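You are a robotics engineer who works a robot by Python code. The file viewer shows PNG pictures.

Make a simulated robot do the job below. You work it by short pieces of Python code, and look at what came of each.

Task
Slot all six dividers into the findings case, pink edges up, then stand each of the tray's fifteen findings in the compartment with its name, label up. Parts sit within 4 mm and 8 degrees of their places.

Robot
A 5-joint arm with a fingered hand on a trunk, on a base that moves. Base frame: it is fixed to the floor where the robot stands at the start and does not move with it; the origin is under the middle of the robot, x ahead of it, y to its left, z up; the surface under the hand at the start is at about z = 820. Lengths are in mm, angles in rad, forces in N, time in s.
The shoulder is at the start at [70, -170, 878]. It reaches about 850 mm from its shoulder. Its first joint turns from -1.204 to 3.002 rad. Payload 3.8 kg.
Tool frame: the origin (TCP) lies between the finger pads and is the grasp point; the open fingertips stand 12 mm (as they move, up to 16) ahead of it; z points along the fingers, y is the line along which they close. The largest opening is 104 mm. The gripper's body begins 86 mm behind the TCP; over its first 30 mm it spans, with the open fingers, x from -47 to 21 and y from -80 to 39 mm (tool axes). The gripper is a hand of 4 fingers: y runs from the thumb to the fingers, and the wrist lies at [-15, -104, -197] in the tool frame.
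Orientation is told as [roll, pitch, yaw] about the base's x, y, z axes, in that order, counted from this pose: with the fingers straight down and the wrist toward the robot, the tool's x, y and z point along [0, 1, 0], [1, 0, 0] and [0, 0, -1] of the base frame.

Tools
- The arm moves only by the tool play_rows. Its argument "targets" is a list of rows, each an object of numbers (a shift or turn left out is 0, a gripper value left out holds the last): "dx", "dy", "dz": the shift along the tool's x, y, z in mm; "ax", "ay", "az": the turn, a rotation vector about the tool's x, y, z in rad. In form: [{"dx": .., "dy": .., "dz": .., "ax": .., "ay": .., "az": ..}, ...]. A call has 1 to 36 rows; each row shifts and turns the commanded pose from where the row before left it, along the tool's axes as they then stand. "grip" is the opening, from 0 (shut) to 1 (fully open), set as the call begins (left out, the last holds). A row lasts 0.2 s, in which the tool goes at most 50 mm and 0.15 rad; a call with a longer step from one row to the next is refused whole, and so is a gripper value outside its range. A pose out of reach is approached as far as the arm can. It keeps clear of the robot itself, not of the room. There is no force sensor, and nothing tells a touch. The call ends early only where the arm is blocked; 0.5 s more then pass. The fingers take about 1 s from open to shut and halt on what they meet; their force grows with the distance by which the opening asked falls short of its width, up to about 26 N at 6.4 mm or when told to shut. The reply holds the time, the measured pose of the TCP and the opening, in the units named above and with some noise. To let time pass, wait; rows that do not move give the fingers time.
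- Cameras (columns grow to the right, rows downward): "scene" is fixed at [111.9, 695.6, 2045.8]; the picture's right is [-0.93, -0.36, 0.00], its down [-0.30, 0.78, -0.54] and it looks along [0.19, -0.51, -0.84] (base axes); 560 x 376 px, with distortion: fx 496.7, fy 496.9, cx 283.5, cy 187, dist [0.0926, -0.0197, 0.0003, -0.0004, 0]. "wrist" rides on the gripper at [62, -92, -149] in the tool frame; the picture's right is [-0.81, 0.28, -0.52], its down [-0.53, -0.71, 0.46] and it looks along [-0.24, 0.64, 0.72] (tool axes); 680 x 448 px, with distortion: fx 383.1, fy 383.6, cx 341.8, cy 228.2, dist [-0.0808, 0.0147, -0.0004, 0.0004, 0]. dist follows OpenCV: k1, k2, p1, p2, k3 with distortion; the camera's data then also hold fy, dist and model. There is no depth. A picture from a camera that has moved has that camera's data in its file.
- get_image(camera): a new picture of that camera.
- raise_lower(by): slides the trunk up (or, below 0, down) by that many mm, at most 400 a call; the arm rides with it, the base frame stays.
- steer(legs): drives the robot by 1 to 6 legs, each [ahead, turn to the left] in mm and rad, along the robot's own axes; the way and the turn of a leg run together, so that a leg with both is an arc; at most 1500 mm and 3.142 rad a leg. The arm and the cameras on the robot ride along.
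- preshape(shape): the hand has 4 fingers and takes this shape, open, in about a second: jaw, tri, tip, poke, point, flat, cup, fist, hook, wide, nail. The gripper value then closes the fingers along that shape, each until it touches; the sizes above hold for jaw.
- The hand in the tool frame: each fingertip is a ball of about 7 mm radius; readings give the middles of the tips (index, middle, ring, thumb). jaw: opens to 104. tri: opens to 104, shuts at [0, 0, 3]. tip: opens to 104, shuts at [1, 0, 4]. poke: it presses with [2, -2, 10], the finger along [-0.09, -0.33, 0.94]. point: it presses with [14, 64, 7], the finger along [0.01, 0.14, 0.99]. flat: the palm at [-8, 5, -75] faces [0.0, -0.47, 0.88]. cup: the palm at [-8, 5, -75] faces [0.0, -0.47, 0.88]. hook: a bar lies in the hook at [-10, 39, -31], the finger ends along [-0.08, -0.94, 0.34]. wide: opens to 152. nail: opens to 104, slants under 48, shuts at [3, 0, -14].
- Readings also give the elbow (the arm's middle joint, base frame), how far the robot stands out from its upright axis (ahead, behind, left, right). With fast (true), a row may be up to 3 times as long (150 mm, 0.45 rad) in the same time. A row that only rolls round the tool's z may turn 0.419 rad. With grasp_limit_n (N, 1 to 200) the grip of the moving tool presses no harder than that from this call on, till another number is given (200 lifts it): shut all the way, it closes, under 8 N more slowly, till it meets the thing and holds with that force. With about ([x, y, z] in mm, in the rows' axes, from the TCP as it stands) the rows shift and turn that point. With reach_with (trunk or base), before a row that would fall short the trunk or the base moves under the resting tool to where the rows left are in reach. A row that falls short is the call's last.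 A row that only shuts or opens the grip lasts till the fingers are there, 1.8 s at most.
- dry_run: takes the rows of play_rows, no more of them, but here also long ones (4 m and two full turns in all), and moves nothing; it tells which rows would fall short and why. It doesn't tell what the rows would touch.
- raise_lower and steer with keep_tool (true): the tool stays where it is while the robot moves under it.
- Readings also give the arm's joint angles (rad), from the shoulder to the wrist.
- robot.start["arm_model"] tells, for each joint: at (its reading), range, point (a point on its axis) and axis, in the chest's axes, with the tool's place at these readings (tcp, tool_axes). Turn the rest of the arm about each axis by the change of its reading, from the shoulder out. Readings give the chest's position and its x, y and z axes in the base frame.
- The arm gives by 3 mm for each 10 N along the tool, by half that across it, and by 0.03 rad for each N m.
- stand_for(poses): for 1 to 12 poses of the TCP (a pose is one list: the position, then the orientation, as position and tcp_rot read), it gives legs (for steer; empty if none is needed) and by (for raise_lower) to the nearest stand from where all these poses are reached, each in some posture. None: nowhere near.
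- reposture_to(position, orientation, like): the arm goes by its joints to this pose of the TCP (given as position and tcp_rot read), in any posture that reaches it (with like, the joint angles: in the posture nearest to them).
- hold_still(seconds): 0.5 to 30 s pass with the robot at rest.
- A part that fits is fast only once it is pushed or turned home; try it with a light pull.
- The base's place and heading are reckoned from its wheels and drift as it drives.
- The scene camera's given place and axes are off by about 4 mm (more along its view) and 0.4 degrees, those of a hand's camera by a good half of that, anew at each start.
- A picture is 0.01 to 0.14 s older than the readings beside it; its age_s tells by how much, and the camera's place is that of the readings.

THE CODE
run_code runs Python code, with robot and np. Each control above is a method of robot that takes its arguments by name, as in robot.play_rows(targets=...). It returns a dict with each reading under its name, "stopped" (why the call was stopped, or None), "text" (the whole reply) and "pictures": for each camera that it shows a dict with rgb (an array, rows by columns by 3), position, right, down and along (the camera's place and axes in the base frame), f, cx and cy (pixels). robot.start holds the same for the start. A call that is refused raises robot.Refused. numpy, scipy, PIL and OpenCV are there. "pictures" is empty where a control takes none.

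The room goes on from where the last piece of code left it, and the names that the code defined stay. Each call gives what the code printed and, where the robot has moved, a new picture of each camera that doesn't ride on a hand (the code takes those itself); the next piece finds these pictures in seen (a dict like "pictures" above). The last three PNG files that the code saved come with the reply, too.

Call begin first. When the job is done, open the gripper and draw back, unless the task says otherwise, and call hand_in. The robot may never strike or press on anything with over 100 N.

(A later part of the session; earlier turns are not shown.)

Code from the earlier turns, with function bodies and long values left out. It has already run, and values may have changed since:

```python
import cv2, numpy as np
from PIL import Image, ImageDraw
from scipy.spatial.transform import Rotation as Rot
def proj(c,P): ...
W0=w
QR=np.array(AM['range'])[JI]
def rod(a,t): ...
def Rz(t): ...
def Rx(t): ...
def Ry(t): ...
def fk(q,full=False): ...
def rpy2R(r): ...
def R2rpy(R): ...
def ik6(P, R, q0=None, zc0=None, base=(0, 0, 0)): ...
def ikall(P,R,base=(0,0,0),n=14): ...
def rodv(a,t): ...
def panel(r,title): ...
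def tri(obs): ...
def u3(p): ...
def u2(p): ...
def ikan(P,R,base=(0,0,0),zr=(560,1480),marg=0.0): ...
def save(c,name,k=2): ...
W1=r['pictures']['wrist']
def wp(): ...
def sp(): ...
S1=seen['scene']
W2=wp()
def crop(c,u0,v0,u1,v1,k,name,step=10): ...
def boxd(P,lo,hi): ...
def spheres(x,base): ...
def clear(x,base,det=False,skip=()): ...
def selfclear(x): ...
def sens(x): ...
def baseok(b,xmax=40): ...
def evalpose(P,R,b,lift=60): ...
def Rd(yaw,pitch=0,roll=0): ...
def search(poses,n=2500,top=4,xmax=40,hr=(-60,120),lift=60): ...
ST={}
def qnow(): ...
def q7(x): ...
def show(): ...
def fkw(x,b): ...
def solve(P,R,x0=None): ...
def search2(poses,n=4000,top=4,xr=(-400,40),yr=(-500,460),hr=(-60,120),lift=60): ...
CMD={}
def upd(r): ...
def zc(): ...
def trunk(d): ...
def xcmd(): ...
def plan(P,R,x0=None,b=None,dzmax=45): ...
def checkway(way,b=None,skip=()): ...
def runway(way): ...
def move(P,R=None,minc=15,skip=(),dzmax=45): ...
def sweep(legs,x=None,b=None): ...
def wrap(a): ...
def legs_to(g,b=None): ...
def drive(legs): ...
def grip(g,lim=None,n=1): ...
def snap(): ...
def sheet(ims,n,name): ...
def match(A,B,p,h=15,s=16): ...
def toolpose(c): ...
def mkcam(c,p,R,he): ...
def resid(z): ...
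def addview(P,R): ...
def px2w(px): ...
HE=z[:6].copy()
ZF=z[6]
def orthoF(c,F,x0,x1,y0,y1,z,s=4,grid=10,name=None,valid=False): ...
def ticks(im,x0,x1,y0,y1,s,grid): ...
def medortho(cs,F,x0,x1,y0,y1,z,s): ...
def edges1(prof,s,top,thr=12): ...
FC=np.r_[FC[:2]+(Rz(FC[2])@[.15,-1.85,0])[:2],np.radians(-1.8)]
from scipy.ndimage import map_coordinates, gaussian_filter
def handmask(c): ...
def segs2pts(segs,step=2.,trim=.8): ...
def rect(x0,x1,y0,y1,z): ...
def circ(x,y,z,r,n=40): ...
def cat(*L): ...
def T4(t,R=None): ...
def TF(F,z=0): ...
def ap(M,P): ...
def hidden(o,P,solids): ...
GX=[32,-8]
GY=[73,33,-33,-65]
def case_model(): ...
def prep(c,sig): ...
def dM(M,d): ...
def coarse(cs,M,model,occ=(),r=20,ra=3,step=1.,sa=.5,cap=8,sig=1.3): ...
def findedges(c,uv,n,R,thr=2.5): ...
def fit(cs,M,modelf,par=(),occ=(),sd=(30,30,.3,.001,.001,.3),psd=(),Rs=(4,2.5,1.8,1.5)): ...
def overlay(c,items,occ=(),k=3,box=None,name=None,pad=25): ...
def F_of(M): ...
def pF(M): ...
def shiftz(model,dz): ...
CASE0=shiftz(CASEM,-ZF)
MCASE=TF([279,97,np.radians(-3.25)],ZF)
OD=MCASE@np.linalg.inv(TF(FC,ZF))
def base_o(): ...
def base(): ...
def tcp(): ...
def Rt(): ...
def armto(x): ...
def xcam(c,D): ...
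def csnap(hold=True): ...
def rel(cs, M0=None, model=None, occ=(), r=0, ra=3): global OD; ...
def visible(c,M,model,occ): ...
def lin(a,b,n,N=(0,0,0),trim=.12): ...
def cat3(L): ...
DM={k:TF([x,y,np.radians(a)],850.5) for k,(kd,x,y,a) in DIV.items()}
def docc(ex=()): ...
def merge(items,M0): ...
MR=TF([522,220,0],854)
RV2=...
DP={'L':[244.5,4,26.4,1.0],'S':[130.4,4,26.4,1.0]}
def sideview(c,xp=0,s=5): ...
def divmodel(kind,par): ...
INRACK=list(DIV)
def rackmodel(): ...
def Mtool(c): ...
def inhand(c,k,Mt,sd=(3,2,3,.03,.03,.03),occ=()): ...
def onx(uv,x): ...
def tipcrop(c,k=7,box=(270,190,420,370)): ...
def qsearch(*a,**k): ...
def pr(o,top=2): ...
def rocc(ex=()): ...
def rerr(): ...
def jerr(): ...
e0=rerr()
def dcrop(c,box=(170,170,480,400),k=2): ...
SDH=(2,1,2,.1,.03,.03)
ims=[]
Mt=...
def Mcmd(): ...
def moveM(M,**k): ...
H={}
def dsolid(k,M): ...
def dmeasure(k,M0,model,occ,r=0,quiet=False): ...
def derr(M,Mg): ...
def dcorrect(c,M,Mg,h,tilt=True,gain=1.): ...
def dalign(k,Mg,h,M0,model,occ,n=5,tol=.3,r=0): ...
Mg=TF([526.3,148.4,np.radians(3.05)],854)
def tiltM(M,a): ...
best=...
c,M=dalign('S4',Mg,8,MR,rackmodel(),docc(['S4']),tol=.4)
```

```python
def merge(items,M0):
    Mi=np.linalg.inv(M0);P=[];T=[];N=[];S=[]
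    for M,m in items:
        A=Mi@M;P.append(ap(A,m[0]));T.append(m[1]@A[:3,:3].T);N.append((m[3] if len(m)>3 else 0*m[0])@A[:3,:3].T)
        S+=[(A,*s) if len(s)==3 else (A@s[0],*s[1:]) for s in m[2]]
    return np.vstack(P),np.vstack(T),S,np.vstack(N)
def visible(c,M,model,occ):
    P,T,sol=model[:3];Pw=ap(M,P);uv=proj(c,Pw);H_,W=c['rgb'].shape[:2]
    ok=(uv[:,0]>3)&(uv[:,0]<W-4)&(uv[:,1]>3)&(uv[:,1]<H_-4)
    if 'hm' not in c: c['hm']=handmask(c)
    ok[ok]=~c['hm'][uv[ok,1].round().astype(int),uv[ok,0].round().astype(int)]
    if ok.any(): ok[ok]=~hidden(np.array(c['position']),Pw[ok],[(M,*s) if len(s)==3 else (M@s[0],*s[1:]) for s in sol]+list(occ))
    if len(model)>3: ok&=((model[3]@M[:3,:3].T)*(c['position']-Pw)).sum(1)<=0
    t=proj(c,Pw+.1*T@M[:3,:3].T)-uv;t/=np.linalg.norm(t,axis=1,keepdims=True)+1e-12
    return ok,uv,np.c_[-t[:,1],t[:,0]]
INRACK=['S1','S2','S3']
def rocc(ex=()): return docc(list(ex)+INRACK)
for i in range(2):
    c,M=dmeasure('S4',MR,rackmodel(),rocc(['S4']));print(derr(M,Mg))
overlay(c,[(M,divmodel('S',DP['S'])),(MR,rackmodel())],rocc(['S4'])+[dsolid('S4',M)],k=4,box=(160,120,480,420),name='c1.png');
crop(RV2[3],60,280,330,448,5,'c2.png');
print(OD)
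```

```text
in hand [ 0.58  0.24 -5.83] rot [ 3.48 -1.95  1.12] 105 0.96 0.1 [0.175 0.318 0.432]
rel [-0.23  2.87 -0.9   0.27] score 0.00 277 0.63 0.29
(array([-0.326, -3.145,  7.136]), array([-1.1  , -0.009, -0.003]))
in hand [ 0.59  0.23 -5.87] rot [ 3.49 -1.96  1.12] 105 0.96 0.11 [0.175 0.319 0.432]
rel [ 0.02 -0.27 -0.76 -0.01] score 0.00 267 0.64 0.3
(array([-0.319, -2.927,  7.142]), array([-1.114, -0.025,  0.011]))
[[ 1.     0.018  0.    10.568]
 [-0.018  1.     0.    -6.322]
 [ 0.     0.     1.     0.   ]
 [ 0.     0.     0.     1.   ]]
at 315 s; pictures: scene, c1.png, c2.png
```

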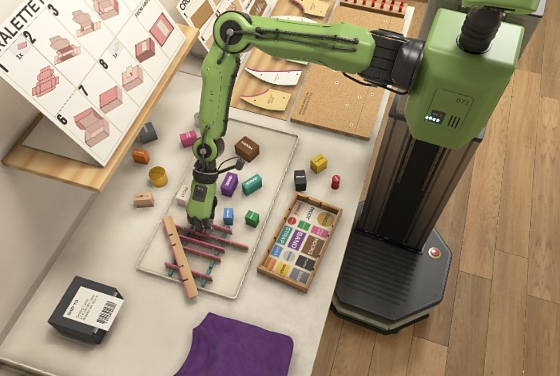

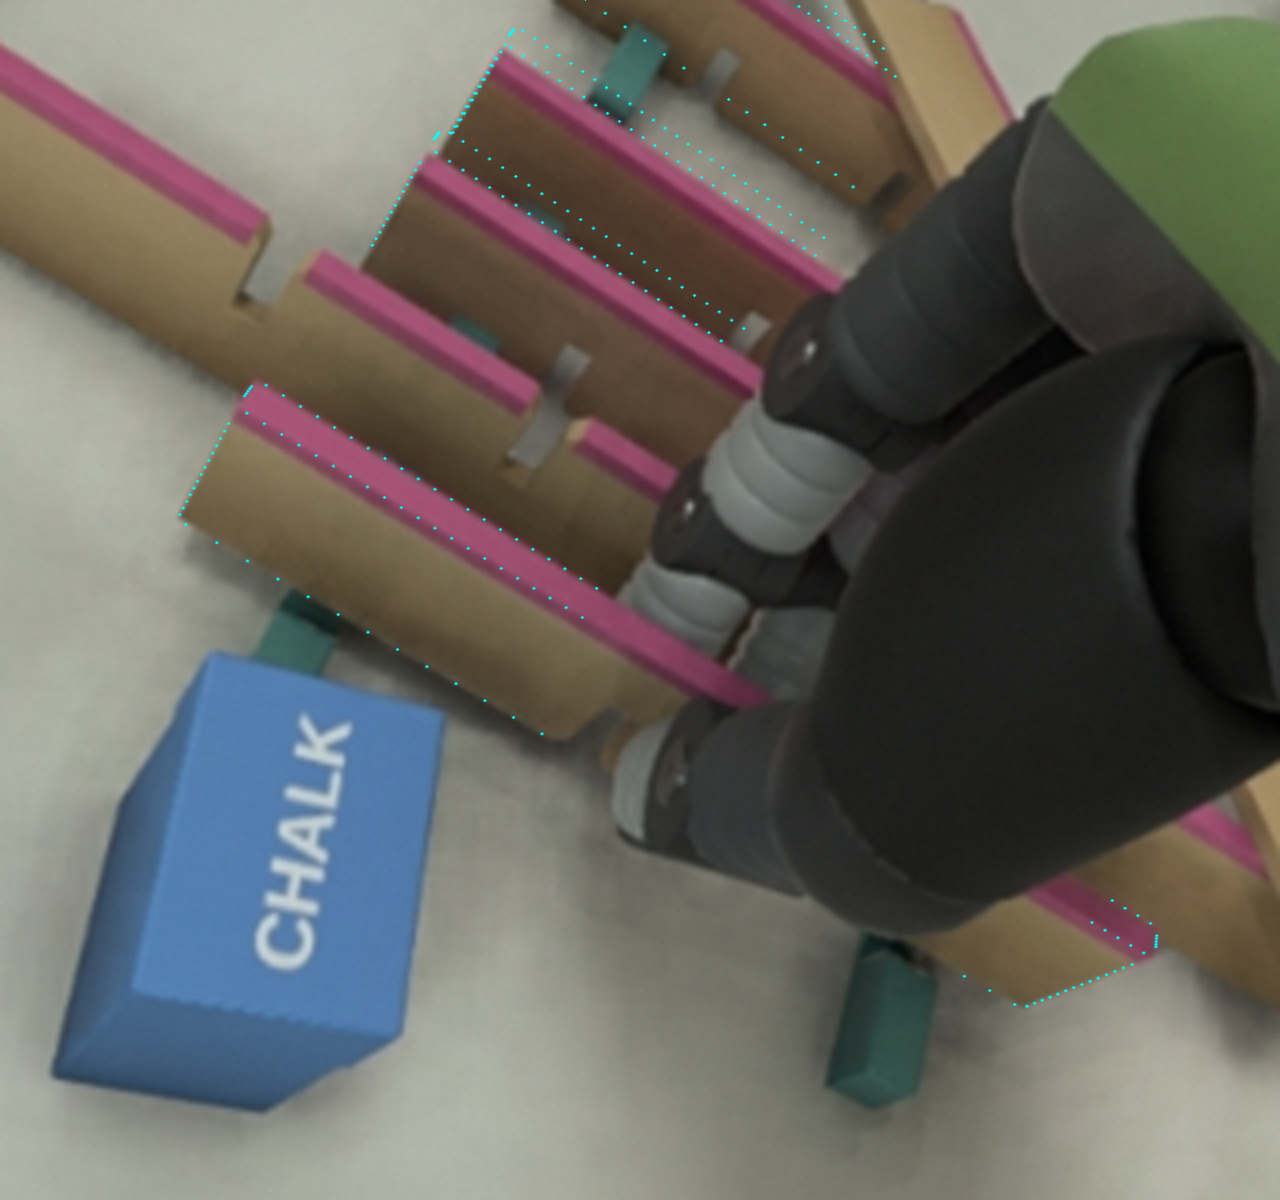

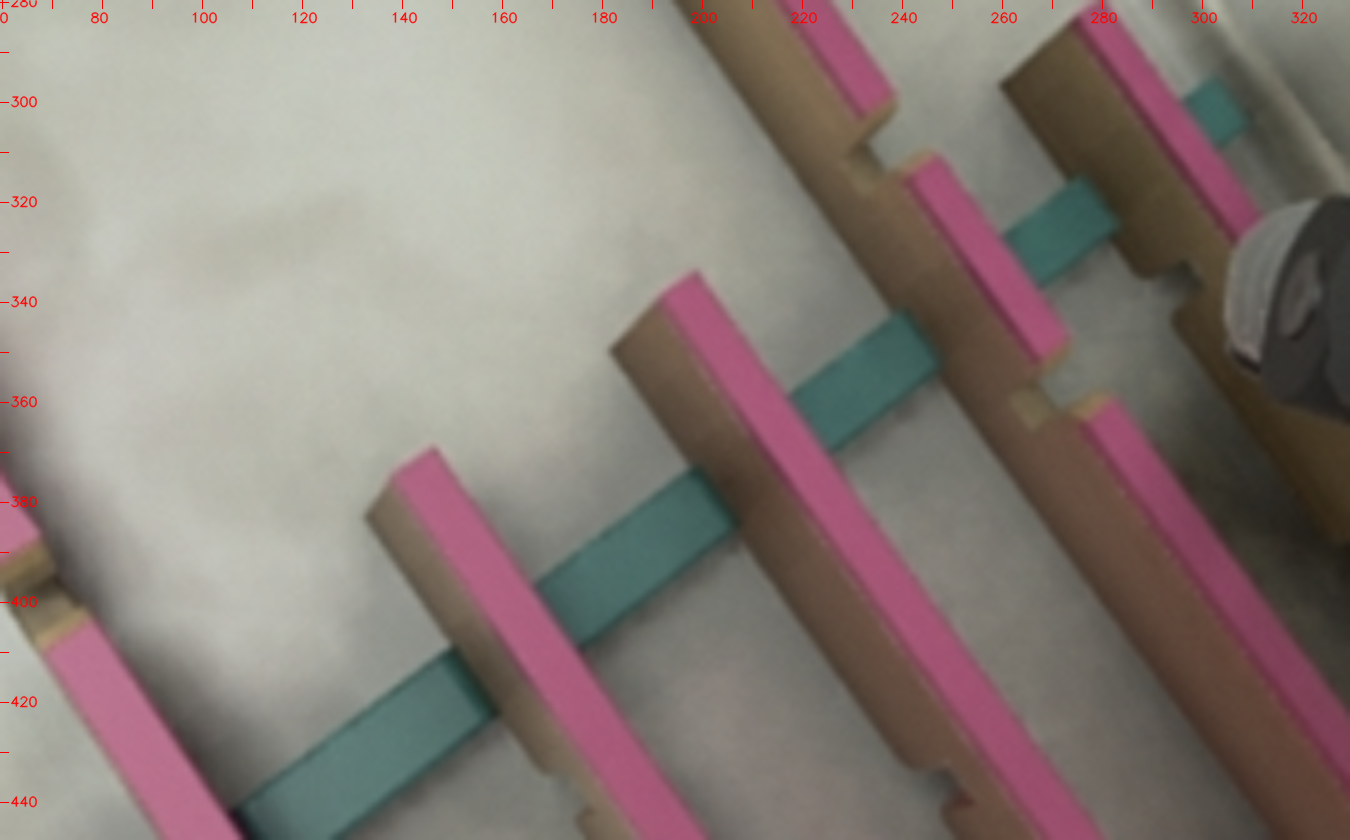

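```python
OD=MCASE@np.linalg.inv(TF(FC,ZF));CMD['P'],CMD['R']=fkw(xcmd(),base())
PINK=np.array([.55,-.8,.25]);PINK/=np.linalg.norm(PINK)
def lin(a,b,n,N=(0,0,0),I=(0,0,0),W=(0,0,0),trim=.12):
    a=np.array(a,float);b=np.array(b,float);L=np.linalg.norm(b-a);tr=min(trim,1.2/L) if L>6 else .3
    t=np.linspace(tr,1-tr,n);return a+np.outer(t,b-a),np.tile((b-a)/L,(n,1)),np.tile(N,(n,1)),np.tile(I,(n,1)),np.tile(W,(n,1))
def mk(E,sol):
    A=[np.vstack([e[i] for e in E]).astype(float) for i in range(5)];return (A[0],A[1],sol,A[2],A[3],A[4])
def full(m): return tuple(m)+tuple(0*m[0] for i in range(6-len(m)))
WOOD=np.array([.7,0,-.7])
def divmodel(kind,par):
    L,t,h,b=par[:4];cg=par[4] if len(par)>4 else 3.5;L/=2;t/=2;E=[];sl=GY if kind=='L' else GX
    br=[L]+[g+s for g in sl for s in(4.5,-4.5)]+[-L];nb=[124 if kind=='L' else 66]+br[1:-1]+[-124 if kind=='L' else -66]
    parts=[(br[i],br[i+1],int(abs(nb[i]-nb[i+1])/2)) for i in range(0,len(br),2)];whole=[(L,-L,100 if kind=='L' else 60)]
    for s in(1,-1):
        for a,e,n in (parts if kind=='L' else whole):
            E+=[lin((a,s*t,0),(e,s*t,0),n,(0,s,0),(0,-s,0),PINK),lin((a,s*t,-b),(e,s*t,-b),n,(0,-s,0),(0,0,1),PINK)]
        for a,e,n in (whole if kind=='L' else parts): E.append(lin((a,s*t,-h),(e,s*t,-h),n//2,(0,-s,0)))
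        E+=[lin((s*L,-t,0),(s*L,t,0),5,(s,0,0),(-s,0,0),PINK),lin((s*L,-t,-b),(s*L,t,-b),5,(-s,0,0),(0,0,1),PINK)]
        for s2 in(1,-1): E.append(lin((s*L,s2*t,-3),(s*L,s2*t,-h),14))
        if kind=='L':
            for g in sl: E.append(lin((g+s*cg,-t,0),(g+s*cg,t,0),4,(0,0,0),(s,0,0),PINK))
    return mk(E,[('box',(-L,-t,-h),(L,t,0))])
def merge(items,M0):
    Mi=np.linalg.inv(M0);E=[];S=[]
    for M,m in items:
        m=full(m);A=Mi@M;Q=A[:3,:3].T;E.append((ap(A,m[0]),m[1]@Q,m[3]@Q,m[4]@Q,m[5]))
        S+=[(A,*s) if len(s)==3 else (A@s[0],*s[1:]) for s in m[2]]
    return mk(E,S)
def findedges(c,uv,n,R,Wv,thr=2.5):
    Gd=prep(c,.8);s=np.arange(-R-.5,R+.51,.25);U=uv[:,None]+s[None,:,None]*n[:,None]
    g=np.zeros(U.shape[:2]+(3,))
    for k in range(3):
        g[...,k]=map_coordinates(Gd[0][...,k],[U[...,1],U[...,0]],order=3,prefilter=False,mode='nearest')*n[:,0,None]+map_coordinates(Gd[1][...,k],[U[...,1],U[...,0]],order=3,prefilter=False,mode='nearest')*n[:,1,None]
    m=np.linalg.norm(g,axis=2);has=np.abs(Wv).sum(1)>0;sg=(g*Wv[:,None]).sum(2)
    pk=(m[:,1:-1]>=m[:,:-2])&(m[:,1:-1]>m[:,2:])&(m[:,1:-1]>thr)&(~has[:,None]|(sg[:,1:-1]>thr))
    sc=np.where(pk,np.sqrt(m[:,1:-1])*np.exp(-(s[1:-1]/R)**2*.7),0);i=sc.argmax(1)+1;ok=sc.max(1)>0;a=np.arange(len(uv))
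    den=m[a,i-1]+m[a,i+1]-2*m[a,i];off=s[i]+.125*(m[a,i-1]-m[a,i+1])/np.where(np.abs(den)<1e-9,-1,den)
    return ok,uv+off[:,None]*n
def polar(c,M,model,idx,uv,n):
    Pw=ap(M,model[0][idx]);d=proj(c,Pw+.2*model[4][idx]@M[:3,:3].T)-uv[idx]
    return model[5][idx]*np.sign((d*n[idx]).sum(1))[:,None]
def fit(cs,M,modelf,par=(),occ=(),sd=(30,30,.3,.001,.001,.3),psd=(),Rs=(4,2.5,1.8,1.5)):
    par=np.array(par,float);mf=modelf if callable(modelf) else (lambda p:modelf);x=np.zeros(6+len(par));pr=np.r_[sd,psd]
    for R in Rs:
        Mc=dM(M,x);model=full(mf(par+x[6:]));E=[];nvis=0
        for c in cs:
            ok,uv,n=visible(c,Mc,model,occ);idx=np.nonzero(ok)[0];nvis+=len(idx)
            if len(idx)==0:continue
            f,e=findedges(c,uv[idx],n[idx],R,polar(c,Mc,model,idx,uv,n));E.append((c,idx[f],e[f],n[idx][f]))
        if sum(len(e[1]) for e in E)<5: return M,par,dict(n=nvis,inl=0,med=9,sd=pr)
        def res(x):
            P=ap(dM(M,x),mf(par+x[6:])[0]);r=np.concatenate([((proj(c,P[i])-e)*n).sum(1) for c,i,e,n in E if len(i)]);return r
        for it in range(4):
            r=res(x);J=np.stack([(res(x+np.eye(len(x))[k]*h)-r)/h for k,h in enumerate([1e-2]*3+[1e-4]*3+[1e-2]*len(par))],1)
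            w_=1/(1+(r/(R*.25))**2)/.8**2
            A=J.T@(J*w_[:,None])+np.diag(1/pr**2);x=x-np.linalg.solve(A,J.T@(w_*r)+x/pr**2)
    r=res(x)
    return dM(M,x),par+x[6:],dict(n=nvis,inl=round(float((np.abs(r)<.8).sum()/max(nvis,1)),2),med=round(float(np.median(np.abs(r))),2),sd=np.sqrt(np.diag(np.linalg.inv(A))).round(3))
def coarse(cs,M,model,occ=(),r=20,ra=3,step=1.,sa=.5,cap=8,sig=1.3):
    model=full(model);g=np.arange(-r,r+.01,step);A=np.radians(np.arange(-ra,ra+.01,sa));S=np.zeros((len(A),len(g),len(g)))
    for c in cs:
        Gd=prep(c,sig);H_,W=c['rgb'].shape[:2]
        for ia,a in enumerate(A):
            Ma=dM(M,[0,0,0,0,0,a]);ok,uv,n=visible(c,Ma,model,occ);idx=np.nonzero(ok)[0]
            if len(idx)==0: continue
            idx=idx[::max(1,len(idx)//200)];Pw=ap(Ma,model[0][idx]);Wv=polar(c,Ma,model,idx,uv,n);n=n[idx];has=np.abs(Wv).sum(1)>0
            XX,YY=np.meshgrid(g,g,indexing='ij');D=np.c_[XX.ravel(),YY.ravel(),0*XX.ravel()]
            U=proj(c,(Pw[None]+D[:,None]).reshape(-1,3)).reshape(len(D),-1,2)
            u=np.clip(U[...,0].round().astype(int),0,W-1);v=np.clip(U[...,1].round().astype(int),0,H_-1)
            gx=Gd[0][v,u];gy=Gd[1][v,u];gv=gx*n[None,:,0,None]+gy*n[None,:,1,None]
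            gn=np.linalg.norm(gv,axis=2);gt=np.linalg.norm(gx*n[None,:,1,None]-gy*n[None,:,0,None],axis=2)
            s=np.clip(gn-1.5*gt,0,cap);s[has[None]&((gv*Wv[None]).sum(2)<1)]=0;s[c['hm'][v,u]|(u==0)|(v==0)|(u==W-1)|(v==H_-1)]=cap*.2
            S[ia]+=s.mean(1).reshape(XX.shape)/cap
    i,j,k=np.unravel_index(S.argmax(),S.shape)
    return dM(M,[g[j],g[k],0,0,0,A[i]]),S.max()/len(cs)
def rel(cs,M0=None,model=None,occ=(),r=0,ra=3,mininl=.6):
    global OD
    M0=MCASE if M0 is None else M0;model=CASE0 if model is None else model;M=M0;s=0
    if r: M,s=coarse(cs,M0,model,occ,r=r,ra=ra)
    M,_,inf=fit(cs,M,model,occ=occ,sd=(30,30,.5,.002,.002,.3) if r else (1,1,.4,.002,.002,.003))
    print('rel',pF(M)-pF(M0),'score %.2f'%s,inf['n'],inf['inl'],inf['med'])
    if inf['inl']<mininl or inf['n']<60: raise RuntimeError('bad fit')
    D=TF(F_of(M0))@np.linalg.inv(TF(F_of(M)));OD=D@OD;CMD['P'],CMD['R']=fkw(xcmd(),base())
    return [xcam(c,M0@np.linalg.inv(M)) for c in cs]
for i in range(2):
    c,M=dmeasure('S4',MR,rackmodel(),rocc(['S4']));print(derr(M,Mg))
overlay(c,[(M,divmodel('S',DP['S'])),(MR,rackmodel())],rocc(['S4'])+[dsolid('S4',M)],k=4,box=(160,120,480,420),name='c1.png');
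```

```text
in hand [ 0.56  0.14 -5.93] rot [ 3.33 -1.85  1.1 ] 105 0.93 0.11 [0.174 0.321 0.432]
rel [ 0.14  0.89 -0.29 -0.23] score 0.00 267 0.61 0.28
(array([-0.95 ,  2.635,  7.276]), array([-0.781,  0.097, -0.143]))
in hand [ 0.56  0.16 -5.9 ] rot [ 3.35 -1.85  1.12] 105 0.93 0.12 [0.176 0.32  0.433]
rel [-0.05  0.27 -0.43 -0.09] score 0.00 263 0.68 0.24
(array([-0.804,  2.438,  7.417]), array([-0.798,  0.098, -0.069]))
at 316 s; pictures: scene, c1.png
```

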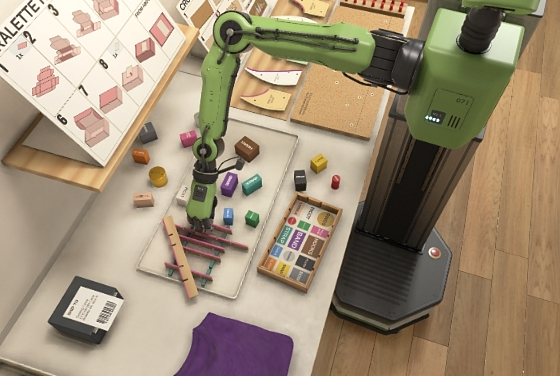

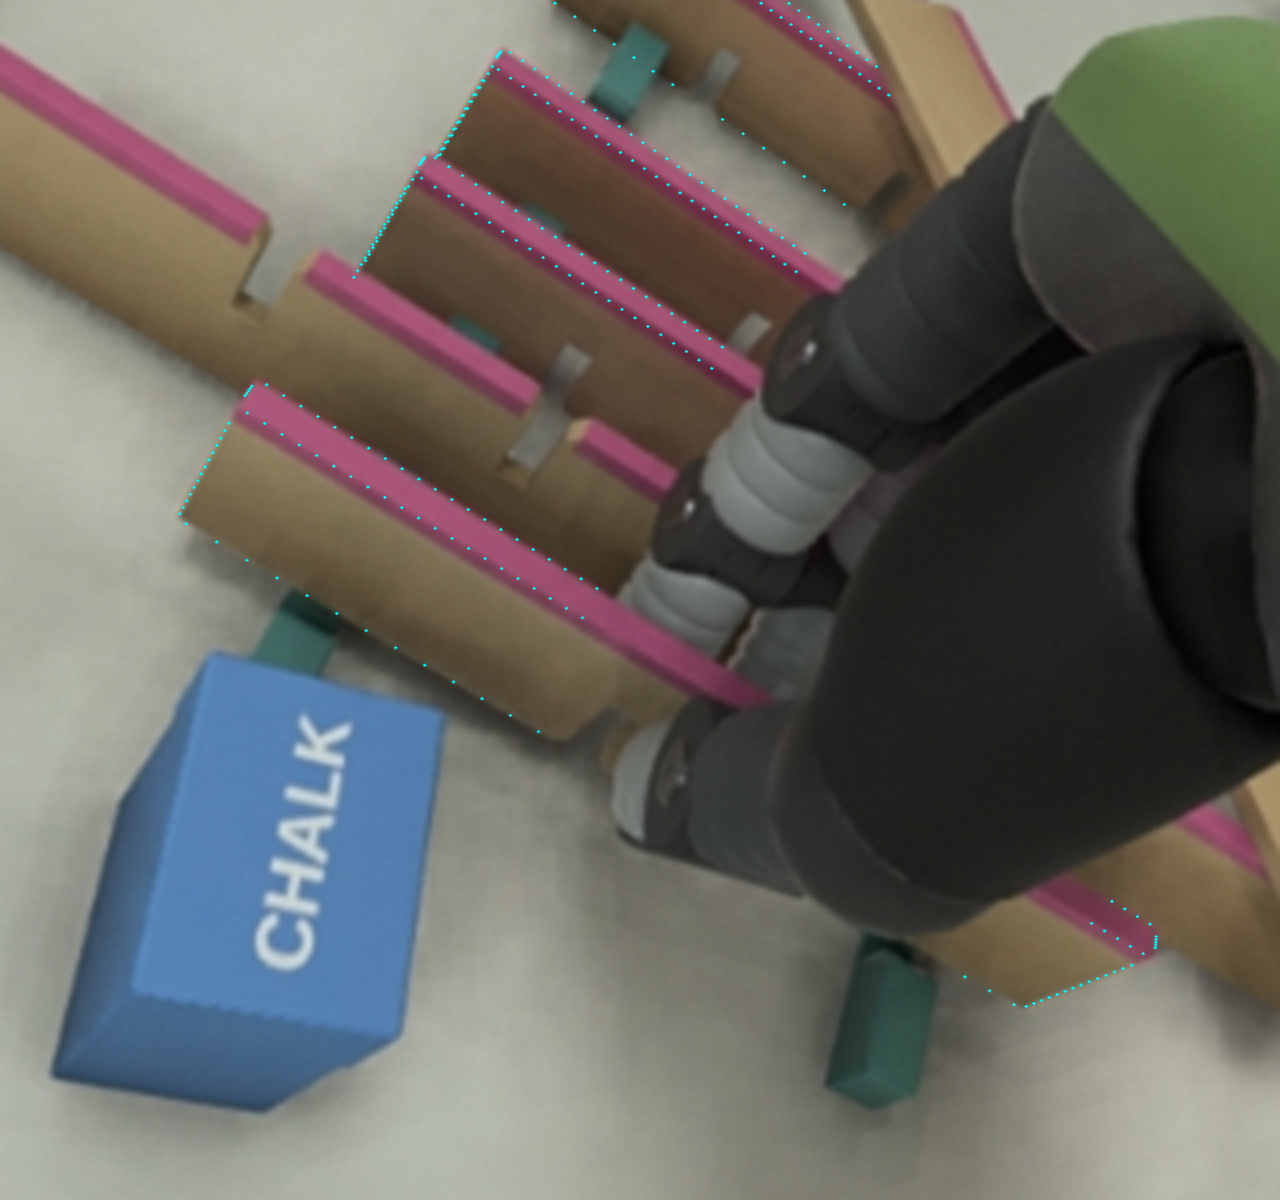

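```python
INRACK=['S2','S3']
c,M=dalign('S4',Mg,7,MR,rackmodel(),rocc(['S4']),tol=.5,n=3)
ims=[dcrop(c,k=3,box=(190,190,460,400))]
e0=rerr()
for d in (-3,-2,-2):
    trunk(d);c,M=dmeasure('S4',MR,rackmodel(),rocc(['S4']));print(derr(M,Mg),(rerr()-e0).round(2));ims.append(dcrop(c,k=3,box=(190,190,460,400)))
sheet(ims,2,'c.png')
```

```text
in hand [ 0.56  0.13 -5.92] rot [ 3.31 -1.84  1.11] 105 0.93 0.1 [0.174 0.32  0.432]
rel [-0.04  0.22 -0.19  0.08] score 0.00 162 0.7 0.25
 err [-0.86  2.17  7.35] rot [-0.87  0.1  -0.14] worst y 2.33 open 1.3
in hand [ 0.57  0.11 -5.9 ] rot [ 2.79 -1.87  1.16] 105 0.94 0.08 [0.167 0.313 0.422]
rel [-0.54  0.63 -0.11  0.1 ] score 0.00 150 0.7 0.24
 err [-0.27 -0.48  7.09] rot [-0.31  0.08 -0.21] worst y 0.72 open 1.3
in hand [ 0.55 -0.05 -5.87] rot [ 1.66 -1.9   0.93] 105 0.92 0.08 [0.163 0.311 0.421]
rel [ 0.4   0.32 -0.18  0.03] score 0.00 164 0.73 0.24
(array([-0.071, -0.052,  4.014]), array([ 0.88 ,  0.039, -0.127])) [ 0.  0. -0.]
in hand [ 0.58 -0.32 -5.87] rot [ 0.4  -2.1   0.93] 105 0.91 0.1 [0.165 0.306 0.419]
rel [-0.38 -0.21 -0.26  0.06] score 0.00 149 0.67 0.28
(array([ 0.051, -0.161,  2.187]), array([ 2.04 , -0.059, -0.215])) [-0.05 -0.06  0.05]
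in hand [ 0.64 -1.14 -5.89] rot [-2.   -2.56  1.11] 106 0.92 0.14 [0.169 0.297 0.408]
rel [ 0.32  0.01 -0.24  0.01] score 0.00 161 0.71 0.23
(array([-0.453,  0.189,  0.339]), array([ 4.602, -0.614, -0.391])) [ 0.01 -0.11 -0.  ]
at 322 s; pictures: scene, c.png
```

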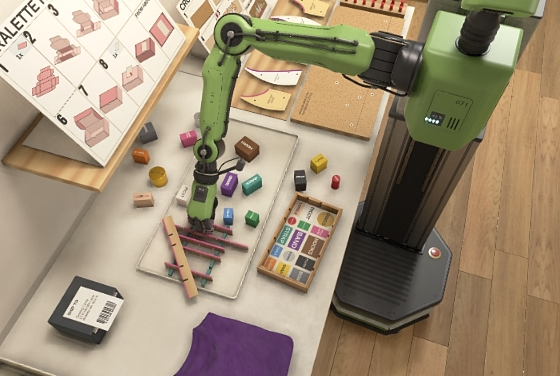

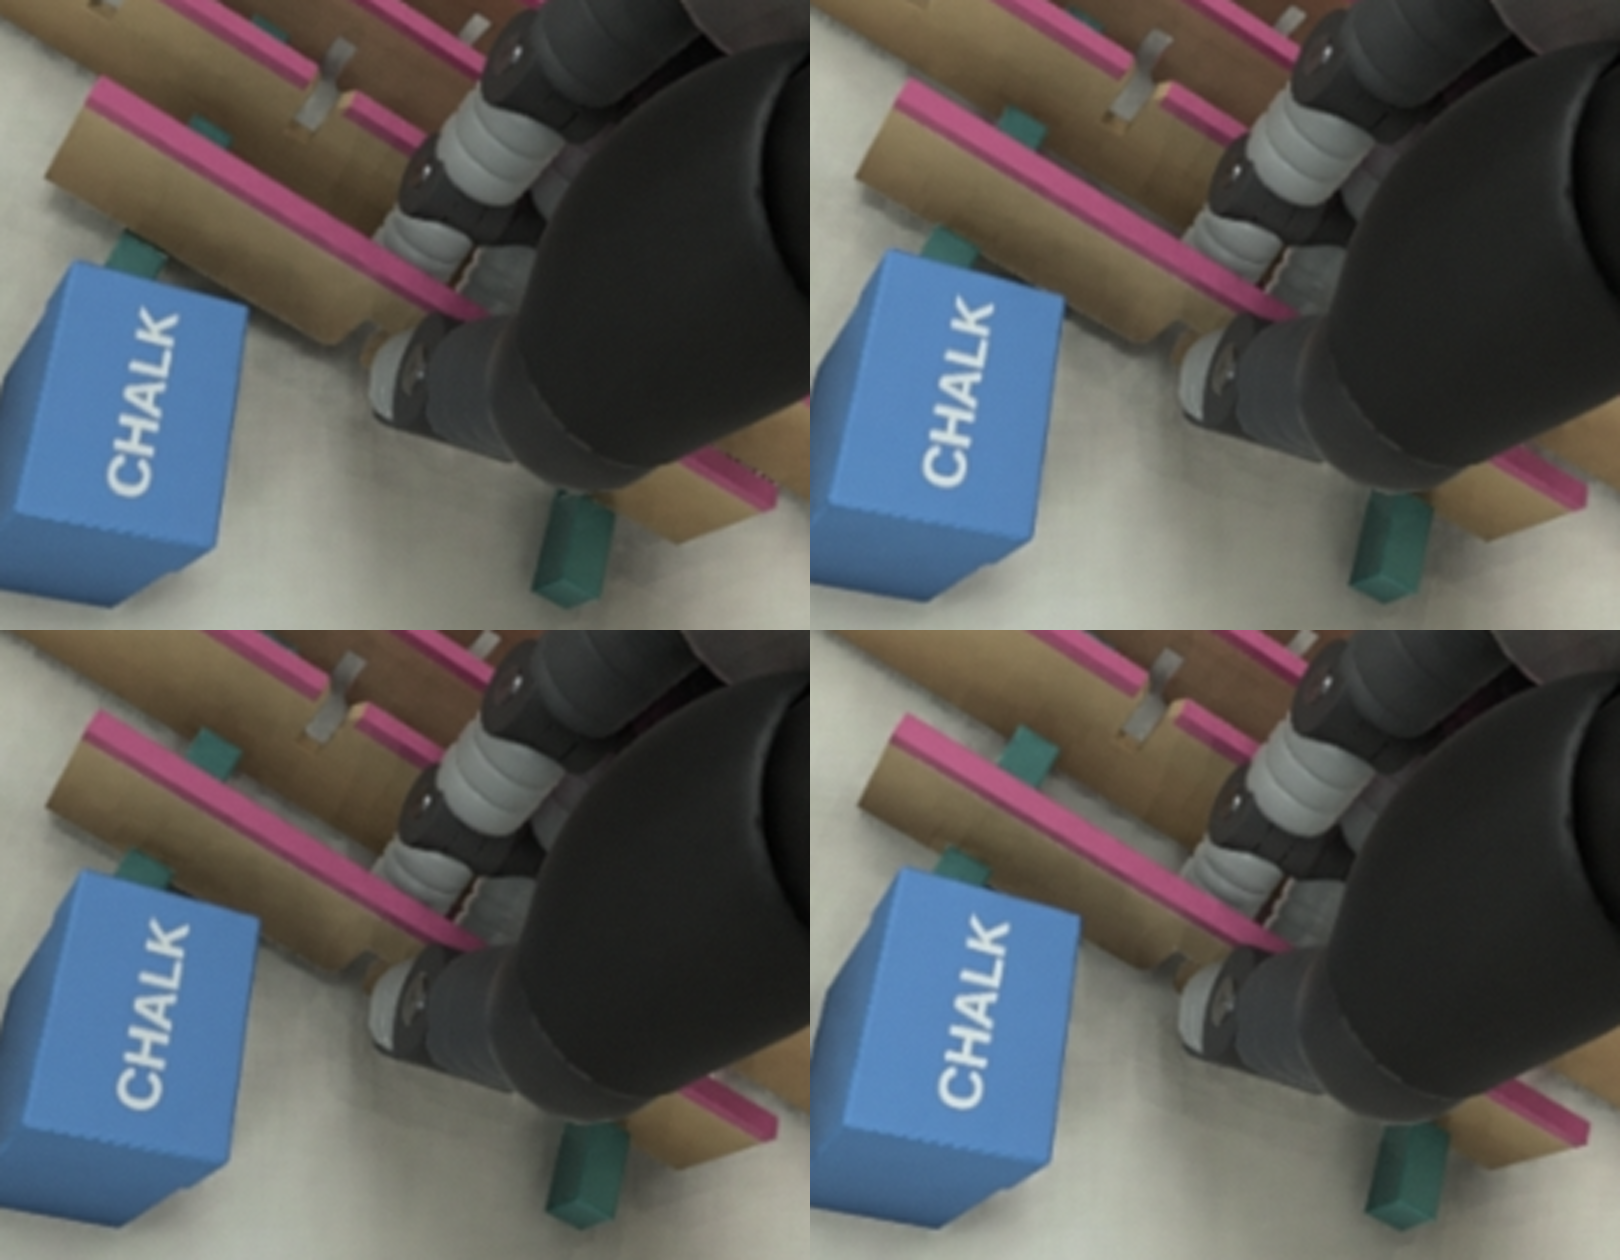

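```python
grip(.07,lim=200,n=3);trunk(.5);grip(.018,n=3);trunk(2.5)
Mt=H['Mt']
for i in range(9):
    c=csnap();print(ST['t'],ST['opening'],ST['fingertips']);Mt,M=inhand(c,'S4',Mt,SDH)
    upd(robot.hold_still(seconds=1 if i<3 else 3))
trunk(-2.5);grip(.07,n=3);trunk(12);trunk(25);c=csnap();save(c,'w.png')
```

```text
326.8 0.0 [[10.2, 7.8, 4.0], [-9.0, 6.4, 3.9], [-24.8, -5.5, -65.1], [1.3, -4.9, 2.8]]
in hand [ 1.44 -0.13 -7.51] rot [-2.38 -2.52  0.37] 108 0.7 0.16 [0.179 0.32  0.44 ]
328.3 0.0 [[10.6, 7.3, 3.9], [-6.1, 7.5, 2.7], [-25.2, -3.7, -66.0], [0.7, -5.6, 3.1]]
in hand [ 2.19  0.42 -7.53] rot [-0.6  -1.89  0.59] 105 0.93 0.09 [0.166 0.302 0.405]
329.8 0.0 [[10.6, 7.3, 3.9], [-5.9, 6.6, 4.1], [-25.2, -3.7, -66.0], [0.7, -5.6, 3.1]]
in hand [ 2.14  0.51 -7.47] rot [-0.45 -1.92  0.61] 105 0.93 0.09 [0.166 0.303 0.405]
331.3 0.0 [[10.6, 7.3, 3.9], [-5.9, 6.6, 4.1], [-25.2, -3.7, -66.0], [0.7, -5.6, 3.1]]
in hand [ 2.28  0.59 -7.4 ] rot [-0.38 -1.84  0.67] 105 0.92 0.09 [0.167 0.303 0.405]
334.8 0.0 [[10.6, 7.3, 3.9], [-5.9, 6.6, 4.1], [-25.2, -3.7, -66.0], [1.8, -5.5, 2.8]]
in hand [ 2.5   0.82 -7.45] rot [-0.1  -1.77  0.72] 106 0.92 0.09 [0.168 0.306 0.407]
338.3 0.0 [[10.6, 7.3, 3.9], [-5.9, 6.6, 4.1], [-25.2, -3.7, -66.0], [1.8, -5.5, 2.8]]
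in hand [ 2.59  0.77 -7.42] rot [-0.2  -1.73  0.75] 107 0.93 0.08 [0.168 0.305 0.405]
341.8 0.0 [[10.6, 7.3, 3.9], [-5.9, 6.6, 4.1], [-25.2, -3.7, -66.0], [1.8, -5.5, 2.8]]
in hand [ 2.58  0.77 -7.45] rot [-0.16 -1.72  0.74] 107 0.91 0.09 [0.169 0.306 0.406]
345.3 0.0 [[10.6, 6.5, 5.0], [-9.4, 6.8, 4.8], [-25.2, -3.7, -66.0], [1.7, -5.0, 2.5]]
in hand [ 2.65  1.28 -7.2 ] rot [ 1.27 -0.79  0.83] 108 0.91 0.1 [0.163 0.318 0.415]
348.8 0.0 [[8.7, 6.4, 4.6], [-6.3, 6.2, 3.8], [-25.2, -3.7, -66.0], [1.5, -5.2, 2.6]]
in hand [ 1.65  1.31 -7.23] rot [ 1.3  -0.95  0.86] 107 0.93 0.1 [0.163 0.321 0.422]
at 356 s; pictures: scene, w.png
```

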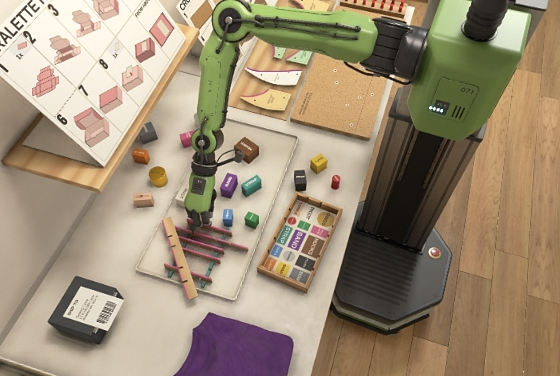

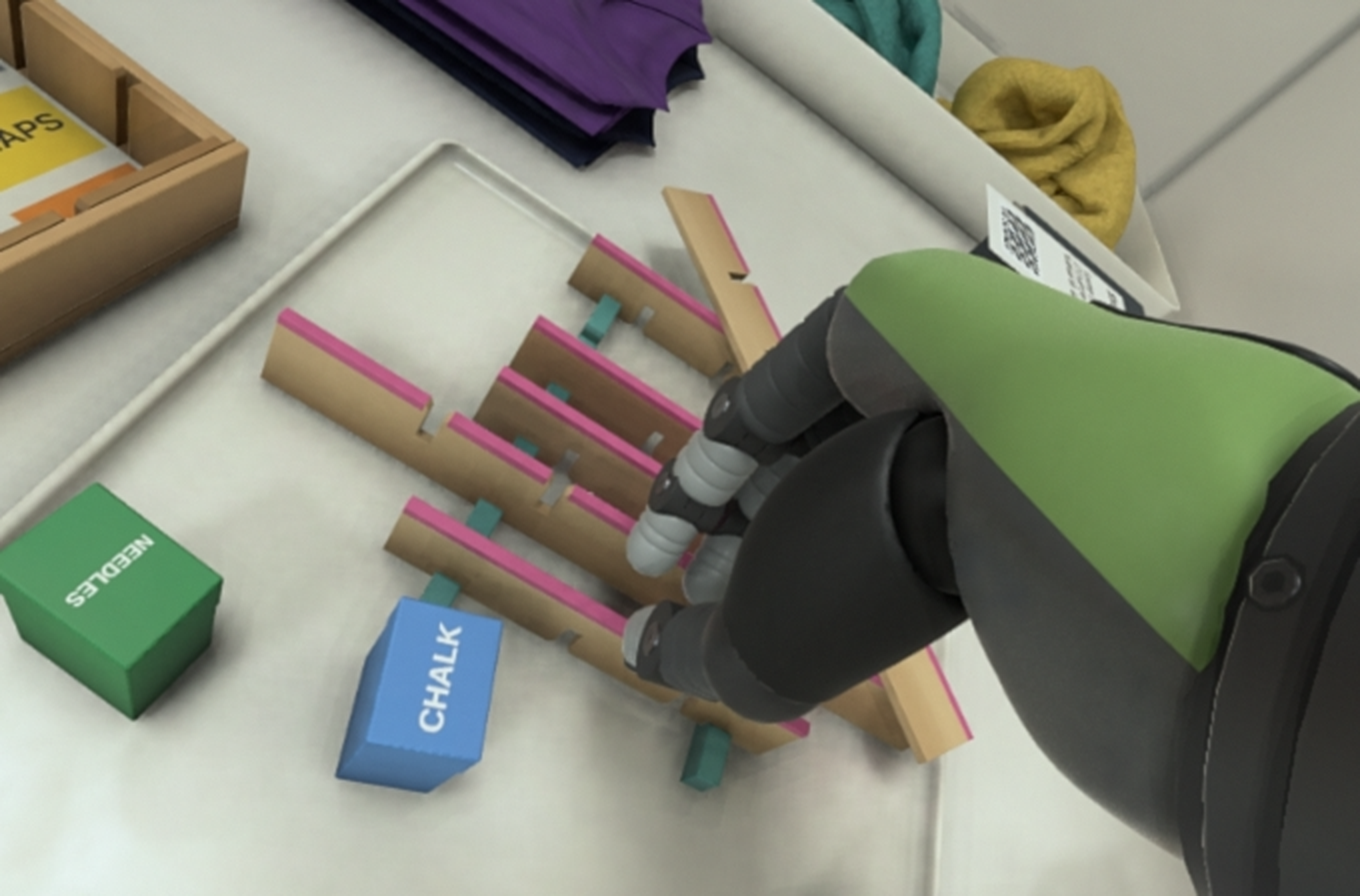

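```python
grip(.07,lim=5)
def ik5(P,R,x0,b=None,wr=20.):
    b=base() if b is None else b
    B=Rz(b[2]); Pl=B.T@(np.array(P,float)-[b[0],b[1],0]); Rl=B.T@R;x=np.array(x0,float).copy()
    for it in range(80):
        p,Rr,pts,axs=fk(x[:5],True)
        e=np.r_[Pl-p-[0,0,x[5]],wr*Rot.from_matrix(Rl@Rr.T).as_rotvec()]
        J=np.r_[np.cross(axs,p-pts).T,wr*axs.T]
        d=np.linalg.solve(J.T@J+np.eye(5)*.5,J.T@e);m=np.abs(d).max()
        if m>.3:d*=.3/m
        x[:5]=np.clip(x[:5]+d,QR[:,0]+.01,QR[:,1]-.01)
        if m<1e-6:break
    return x,np.linalg.norm(e[:3]),np.degrees(e[3:]/wr)
def jpath(x0,x1,b=None,n=25):
    b=base() if b is None else b;X=[x0+(x1-x0)*t for t in np.linspace(0,1,n)]
    Ps=np.array([fkw(x,b)[0] for x in X]);return min(clear(x,b) for x in X),min(selfclear(x) for x in X),Ps
bp_=(105,36.5,np.radians(42.5));Gp=np.array([585.2,267.3,856])
for z in (1150,1200,1250,1300):
    for P,pi in [(Gp+Rz(bp_[2])@[-60,0,8],5),(Gp+Rz(bp_[2])@[30,0,60],65),(Gp+Rz(bp_[2])@[25,0,0],65),(Gp,65),(Gp+Rz(bp_[2])@[-60,0,80],30)]:
        x,e,er=ik5(P,Rd(42.5,pi),[.5,0,1,-1,0,z],bp_);print(z,pi,x.round(2),round(e,1),er.round(1),{k:round(v) for k,v in clear(x,bp_,True).items() if v<80},round(selfclear(x)))
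```

```text
1150 5 [   0.31   -0.      2.34   -2.      0.   1150.  ] 19.6 [-0.  5. -0.] {'table': -58} 8
1150 65 [   1.21   -0.      0.62   -2.      0.   1150.  ] 73.4 [-0.  18.8 -0. ] {'shelf': -18, 'poster': 31, 'printer': -12} 101
1150 65 [   1.11   -0.      0.61   -2.      0.   1150.  ] 47.0 [-0.  12.1 -0. ] {'shelf': 36, 'printer': 2} 94
1150 65 [   1.     -0.      0.88   -2.      0.   1150.  ] 82.2 [-0.  21.1  0. ] {'shelf': 32, 'printer': 2, 'table': 63} 86
1150 30 [   0.89   -0.      2.18   -2.      0.   1150.  ] 211.1 [-0.  54.2 -0. ] {'shelf': -9, 'poster': 10, 'table': 31} 75
1200 5 [   0.18   -0.      2.27   -1.89   -0.   1200.  ] 0.0 [-0. -0. -0.] {'table': -57} 1
1200 65 [   1.15   -0.      0.56   -2.      0.   1200.  ] 44.6 [-0.  11.4 -0. ] {'shelf': -20, 'poster': 30, 'printer': 6} 97
1200 65 [   1.12   -0.      0.41   -2.      0.   1200.  ] 3.1 [ 0.   0.8 -0. ] {'shelf': 29, 'poster': 78, 'printer': 15} 95
1200 65 [   0.94   -0.      0.78   -2.      0.   1200.  ] 47.7 [-0.  12.2  0. ] {'shelf': 36, 'printer': 18} 81
1200 30 [   0.66   -0.      2.06   -2.      0.   1200.  ] 134.5 [-0.  34.6 -0. ] {'shelf': 8, 'poster': 50, 'table': 22} 49
1250 5 [   0.07   -0.      2.18   -1.7    -0.   1250.  ] 0.0 [-0. -0. -0.] {'table': -14} 1
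1250 65 [   1.17   -0.      0.32   -1.98    0.   1250.  ] 0.0 [ 0.  0. -0.] {'shelf': -27, 'poster': 23, 'printer': 26} 98
1250 65 [   1.04   -0.      0.41   -1.92    0.   1250.  ] 10.6 [0.  0.4 0. ] {'shelf': 18, 'poster': 69, 'printer': 26} 89
1250 65 [   0.95   -0.      0.58   -2.      0.   1250.  ] 4.6 [-0.   1.2  0. ] {'shelf': 30, 'poster': 79, 'printer': 32} 81
1250 30 [   0.5    -0.      1.99   -2.      0.   1250.  ] 82.5 [-0.  21.2 -0. ] {'shelf': 42, 'table': 39} 29
1300 5 [   0.     -0.      2.07   -1.51   -0.   1300.  ] 0.0 [-0.  0. -0.] {'table': 33} 1
1300 65 [   1.05   -0.      0.42   -1.95    0.   1300.  ] 11.6 [0.  0.5 0. ] {'shelf': -37, 'poster': 15, 'printer': 37} 90
1300 65 [   1.     -0.      0.34   -1.81    0.   1300.  ] 27.4 [0.  1.2 0.1] {'shelf': 7, 'poster': 57, 'printer': 38} 86
1300 65 [   0.98   -0.      0.35   -1.81    0.   1300.  ] 7.8 [0.  0.3 0. ] {'shelf': 16, 'poster': 65, 'printer': 39} 84
1300 30 [   0.39   -0.      1.91   -2.      0.   1300.  ] 39.1 [-0. 10. -0.] {'shelf': 60, 'poster': 78, 'table': 69} 16
at 357 s; pictures: scene
```

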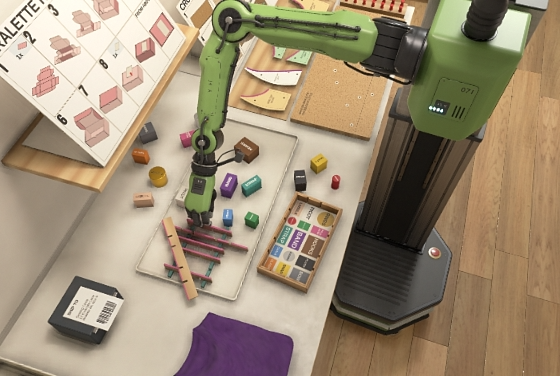

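```python
OD=MCASE@np.linalg.inv(TF(FC,ZF));CMD['P'],CMD['R']=fkw(xcmd(),base())
move((570,200,950),Rd(88));upd(robot.preshape(shape='poke'));c1=csnap();print(ST['fingertips'],ST['opening'])
move((560,270,950),Rd(88));c2=csnap()
def fitflat(cs,M0,r=8,ra=4):
    m=divmodel('L',DP['L'])
    M,s=coarse(cs,M0,m,r=r,ra=ra,sa=1);M,_,inf=fit(cs,M,m,sd=(5,5,.5,.01,.01,.05));print('flat',pF(M),'%.2f'%s,inf['inl'],inf['n']);return M
def refit(cs,ks,r=5):
    for k in ks:
        m=divmodel(k[0],DP[k[0]]);oc=docc([k]);best=None
        for a in (-7,0,7):
            f=F_of(DM[k]);b_=ap(DM[k],[0,0,-26.4])[0];M0=tiltM(TF([b_[0],b_[1],f[2]],854),a)
            M,s=coarse(cs,M0,m,oc,r=r,ra=0);M,_,inf=fit(cs,M,m,occ=oc,sd=(3,3,.4,.06,.004,.015),Rs=(3,2,1.5))
            if best is None or inf['inl']>best[0]: best=(inf['inl'],M,inf['n'])
        DM[k]=best[1];print(k,'top',pF(DM[k]),'bottom',ap(DM[k],[0,0,-26.4])[0].round(1),best[0],best[2])
DM['L1']=fitflat([c1,c2],DM['L1']);refit([c1,c2],['S1','S2','S3','L2','S4'])
overlay(c1,[(DM[k],divmodel(k[0],DP[k[0]])) for k in DM],docc(),k=2,box=(0,0,680,448),name='c1.png');
```

```text
[[1.5, 0.5, 3.4], [-7.3, -2.8, -47.0], [-24.9, -7.5, -55.3], [7.3, -2.9, -39.3]] 0.1
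flat [563.84 273.02 855.73 -45.97] 0.81 0.79 316
S1 top [ 518.16  293.55  854.58 -176.71] bottom [518.1 293.7 828.2] 0.78 287
S2 top [521.33 237.29 855.79   3.18] bottom [521.3 237.4 829.4] 0.92 279
S3 top [ 522.87  209.45  856.32 -176.82] bottom [522.8 209.8 829.9] 0.85 333
L2 top [ 522.29  185.07  853.87 -176.7 ] bottom [522.5 179.6 828. ] 0.44 287
S4 top [524.84 155.03 854.01   3.17] bottom [524.9 155.1 827.6] 0.95 185
at 365 s; pictures: scene, c1.png
```

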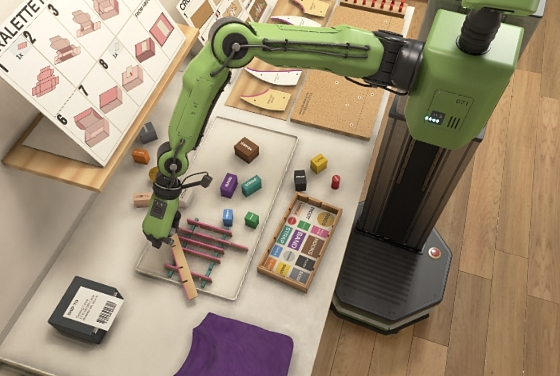

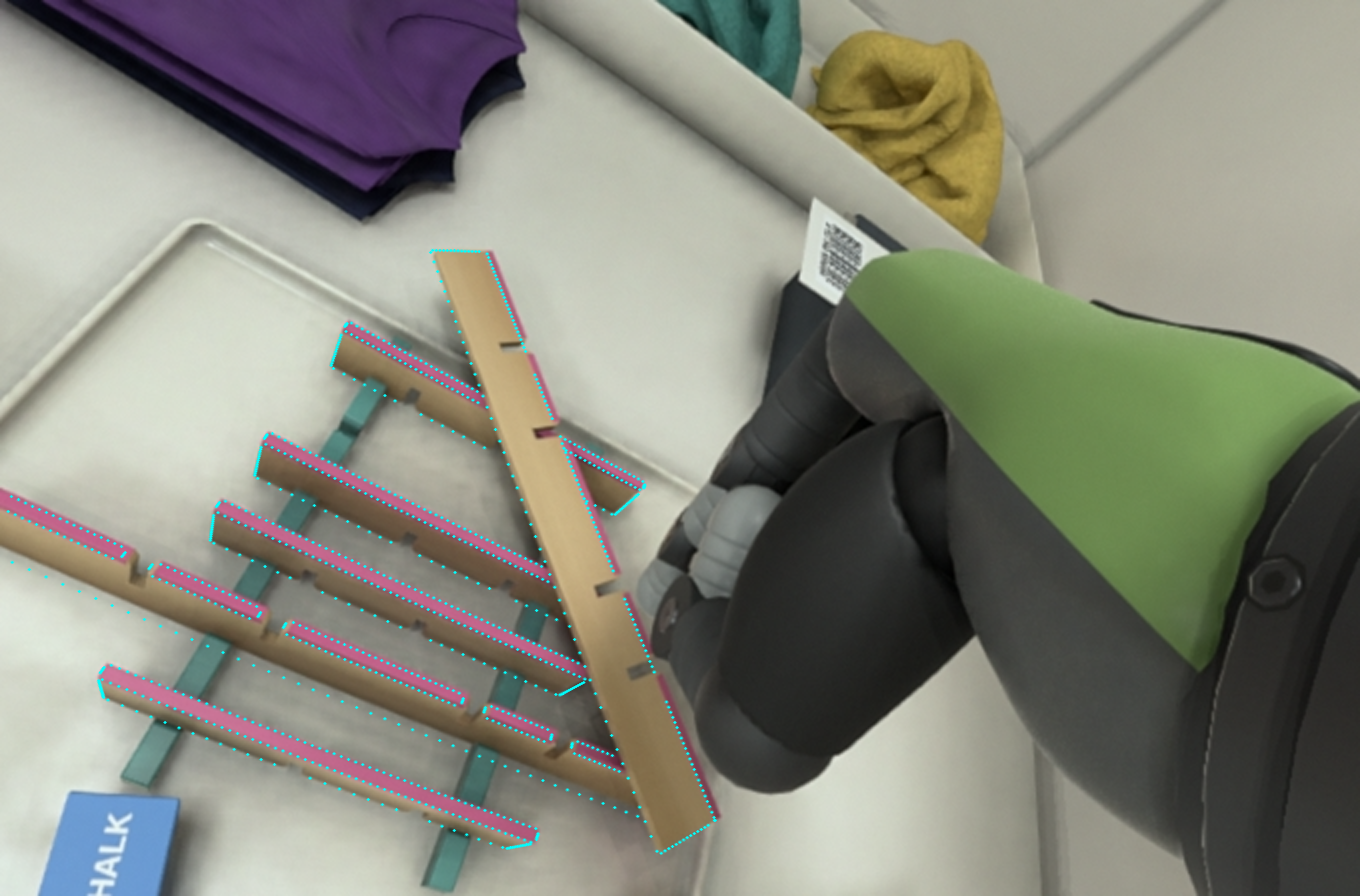

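```python
RK0={'S1':(518.15,288.05,183),'L1':(519.7,260.4,3),'S2':(521.3,232.4,3),'S3':(522.9,204.4,183),'L2':(524.4,176.3,183),'S4':(526.2,148.4,3)}
RKL={k:np.linalg.inv(MR)@TF([x,y,np.radians(a+.03)],854) for k,(x,y,a) in RK0.items()}
INRACK=['S1','S2','S3','L2','S4']
def setrack(M):
    global MRK
    MRK=M
    for k in INRACK: DM[k]=M@RKL[k]
def rackm(): return merge([(RKL[k],divmodel(k[0],DP[k[0]])) for k in INRACK],np.eye(4))
def fitrack(cs,occ=(),r=8,ra=2):
    M,s=coarse(cs,MRK,rackm(),occ,r=r,ra=ra) if r else (MRK,0)
    M,_,inf=fit(cs,M,rackm(),occ=occ,sd=(5,5,.3,.002,.002,.03),Rs=(3,2,1.5));print('rack',pF(M),'%.2f'%s,inf['inl'],inf['n']);return M
MRK=dM(MR,[-1,6,0,0,0,0])
for c in (c1,c2): M=fitrack([c],[dsolid('L1',DM['L1'])])
setrack(TF(F_of(fitrack([c1,c2],[dsolid('L1',DM['L1'])])),854))
for k in INRACK: print(k,pF(DM[k]))
BALL=np.array([1.7,0,3.4])
def gapline(x,yl): return ap(MRK,[x-522,yl-220,0])[0]
pts_=[gapline(x,190.4+(x-523.6)*.0524) for x in np.linspace(665,500,12)]
R=Rd(90)
xm,e=ik6(pts_[5]+[0,0,3]-R@BALL,R,CMD['q'],CMD['zc'],base());print(xm)
for p in pts_:
    x,e,er=ik5(p+[0,0,3]-R@BALL,R,xm);print(p.round(1),e.round(2),er.round(1),round(clear(x,base())),ap(np.linalg.inv(DM['L1']),p)[0].round(0))
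```

```text
rack [521.32 226.58 853.38   0.11] 0.75 0.73 880
rack [522.   225.1  854.51   0.1 ] 0.86 0.85 470
rack [521.92 225.31 855.5    0.2 ] 0.73 0.54 1356
S1 [ 517.83  293.35  854.   -176.77]
S2 [521.17 237.71 854.     3.23]
S3 [ 522.87  209.72  854.   -176.77]
L2 [ 524.47  181.62  854.   -176.77]
S4 [526.37 153.73 854.     3.23]
[  -0.923    1.881    1.39     0.186    1.874 1222.239]
[665.  203.6 854. ] 0.48 [ 8.7 -5.9  5.7] 5 [120.   2.  25.]
[650.  202.8 854. ] 0.41 [ 7.  -4.7  4.5] 9 [110.   2.  13.]
[635.  201.9 854. ] 0.33 [ 5.2 -3.4  3.4] 14 [101.   2.   2.]
[620.  201.1 854. ] 0.24 [ 3.5 -2.2  2.2] 19 [ 91.   2. -10.]
[605.  200.3 854. ] 0.13 [ 1.8 -1.   1.1] 25 [ 81.   2. -21.]
[590.  199.4 854. ] 0.0 [0. 0. 0.] 30 [ 71.   3. -32.]
[575.  198.6 854. ] 0.14 [-1.8  0.7 -1.1] 36 [ 61.   3. -44.]
[560.  197.8 854. ] 0.29 [-3.5  1.2 -2.2] 41 [ 51.   3. -55.]
[545.  196.9 854. ] 0.42 [-5.   1.4 -3.2] 48 [ 42.   3. -66.]
[530.  196.1 854. ] 0.55 [-6.4  1.6 -4. ] 55 [ 32.   3. -78.]
[515.  195.2 854. ] 0.68 [-7.6  1.7 -4.8] 62 [ 22.   3. -89.]
[500.  194.4 854. ] 0.81 [-8.5  1.9 -5.4] 70 [  12.    3. -100.]
at 365 s; pictures: none, as the robot has not moved
```

```python
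def cal(c):
    p,R=toolpose(c);return mkcam(c,p,R,HE)
W0c,W1c,W2c=cal(W0),cal(W1),cal(W2)
a=crop(W1,450,0,580,90,6,None);b=crop(S1,160,10,220,55,12,None);d=crop(S1,70,160,130,205,12,None);e=crop(W0,170,0,440,160,3,None)
im=np.zeros((1100,1600,3),np.uint8)
for i,(x,y) in zip((a,b,d,e),((0,0),(800,0),(0,550),(760,560))): im[y:y+i.shape[0],x:x+i.shape[1]]=i
Image.fromarray(im).save('c.png')
```

```text
at 365 s; pictures: c.png
```

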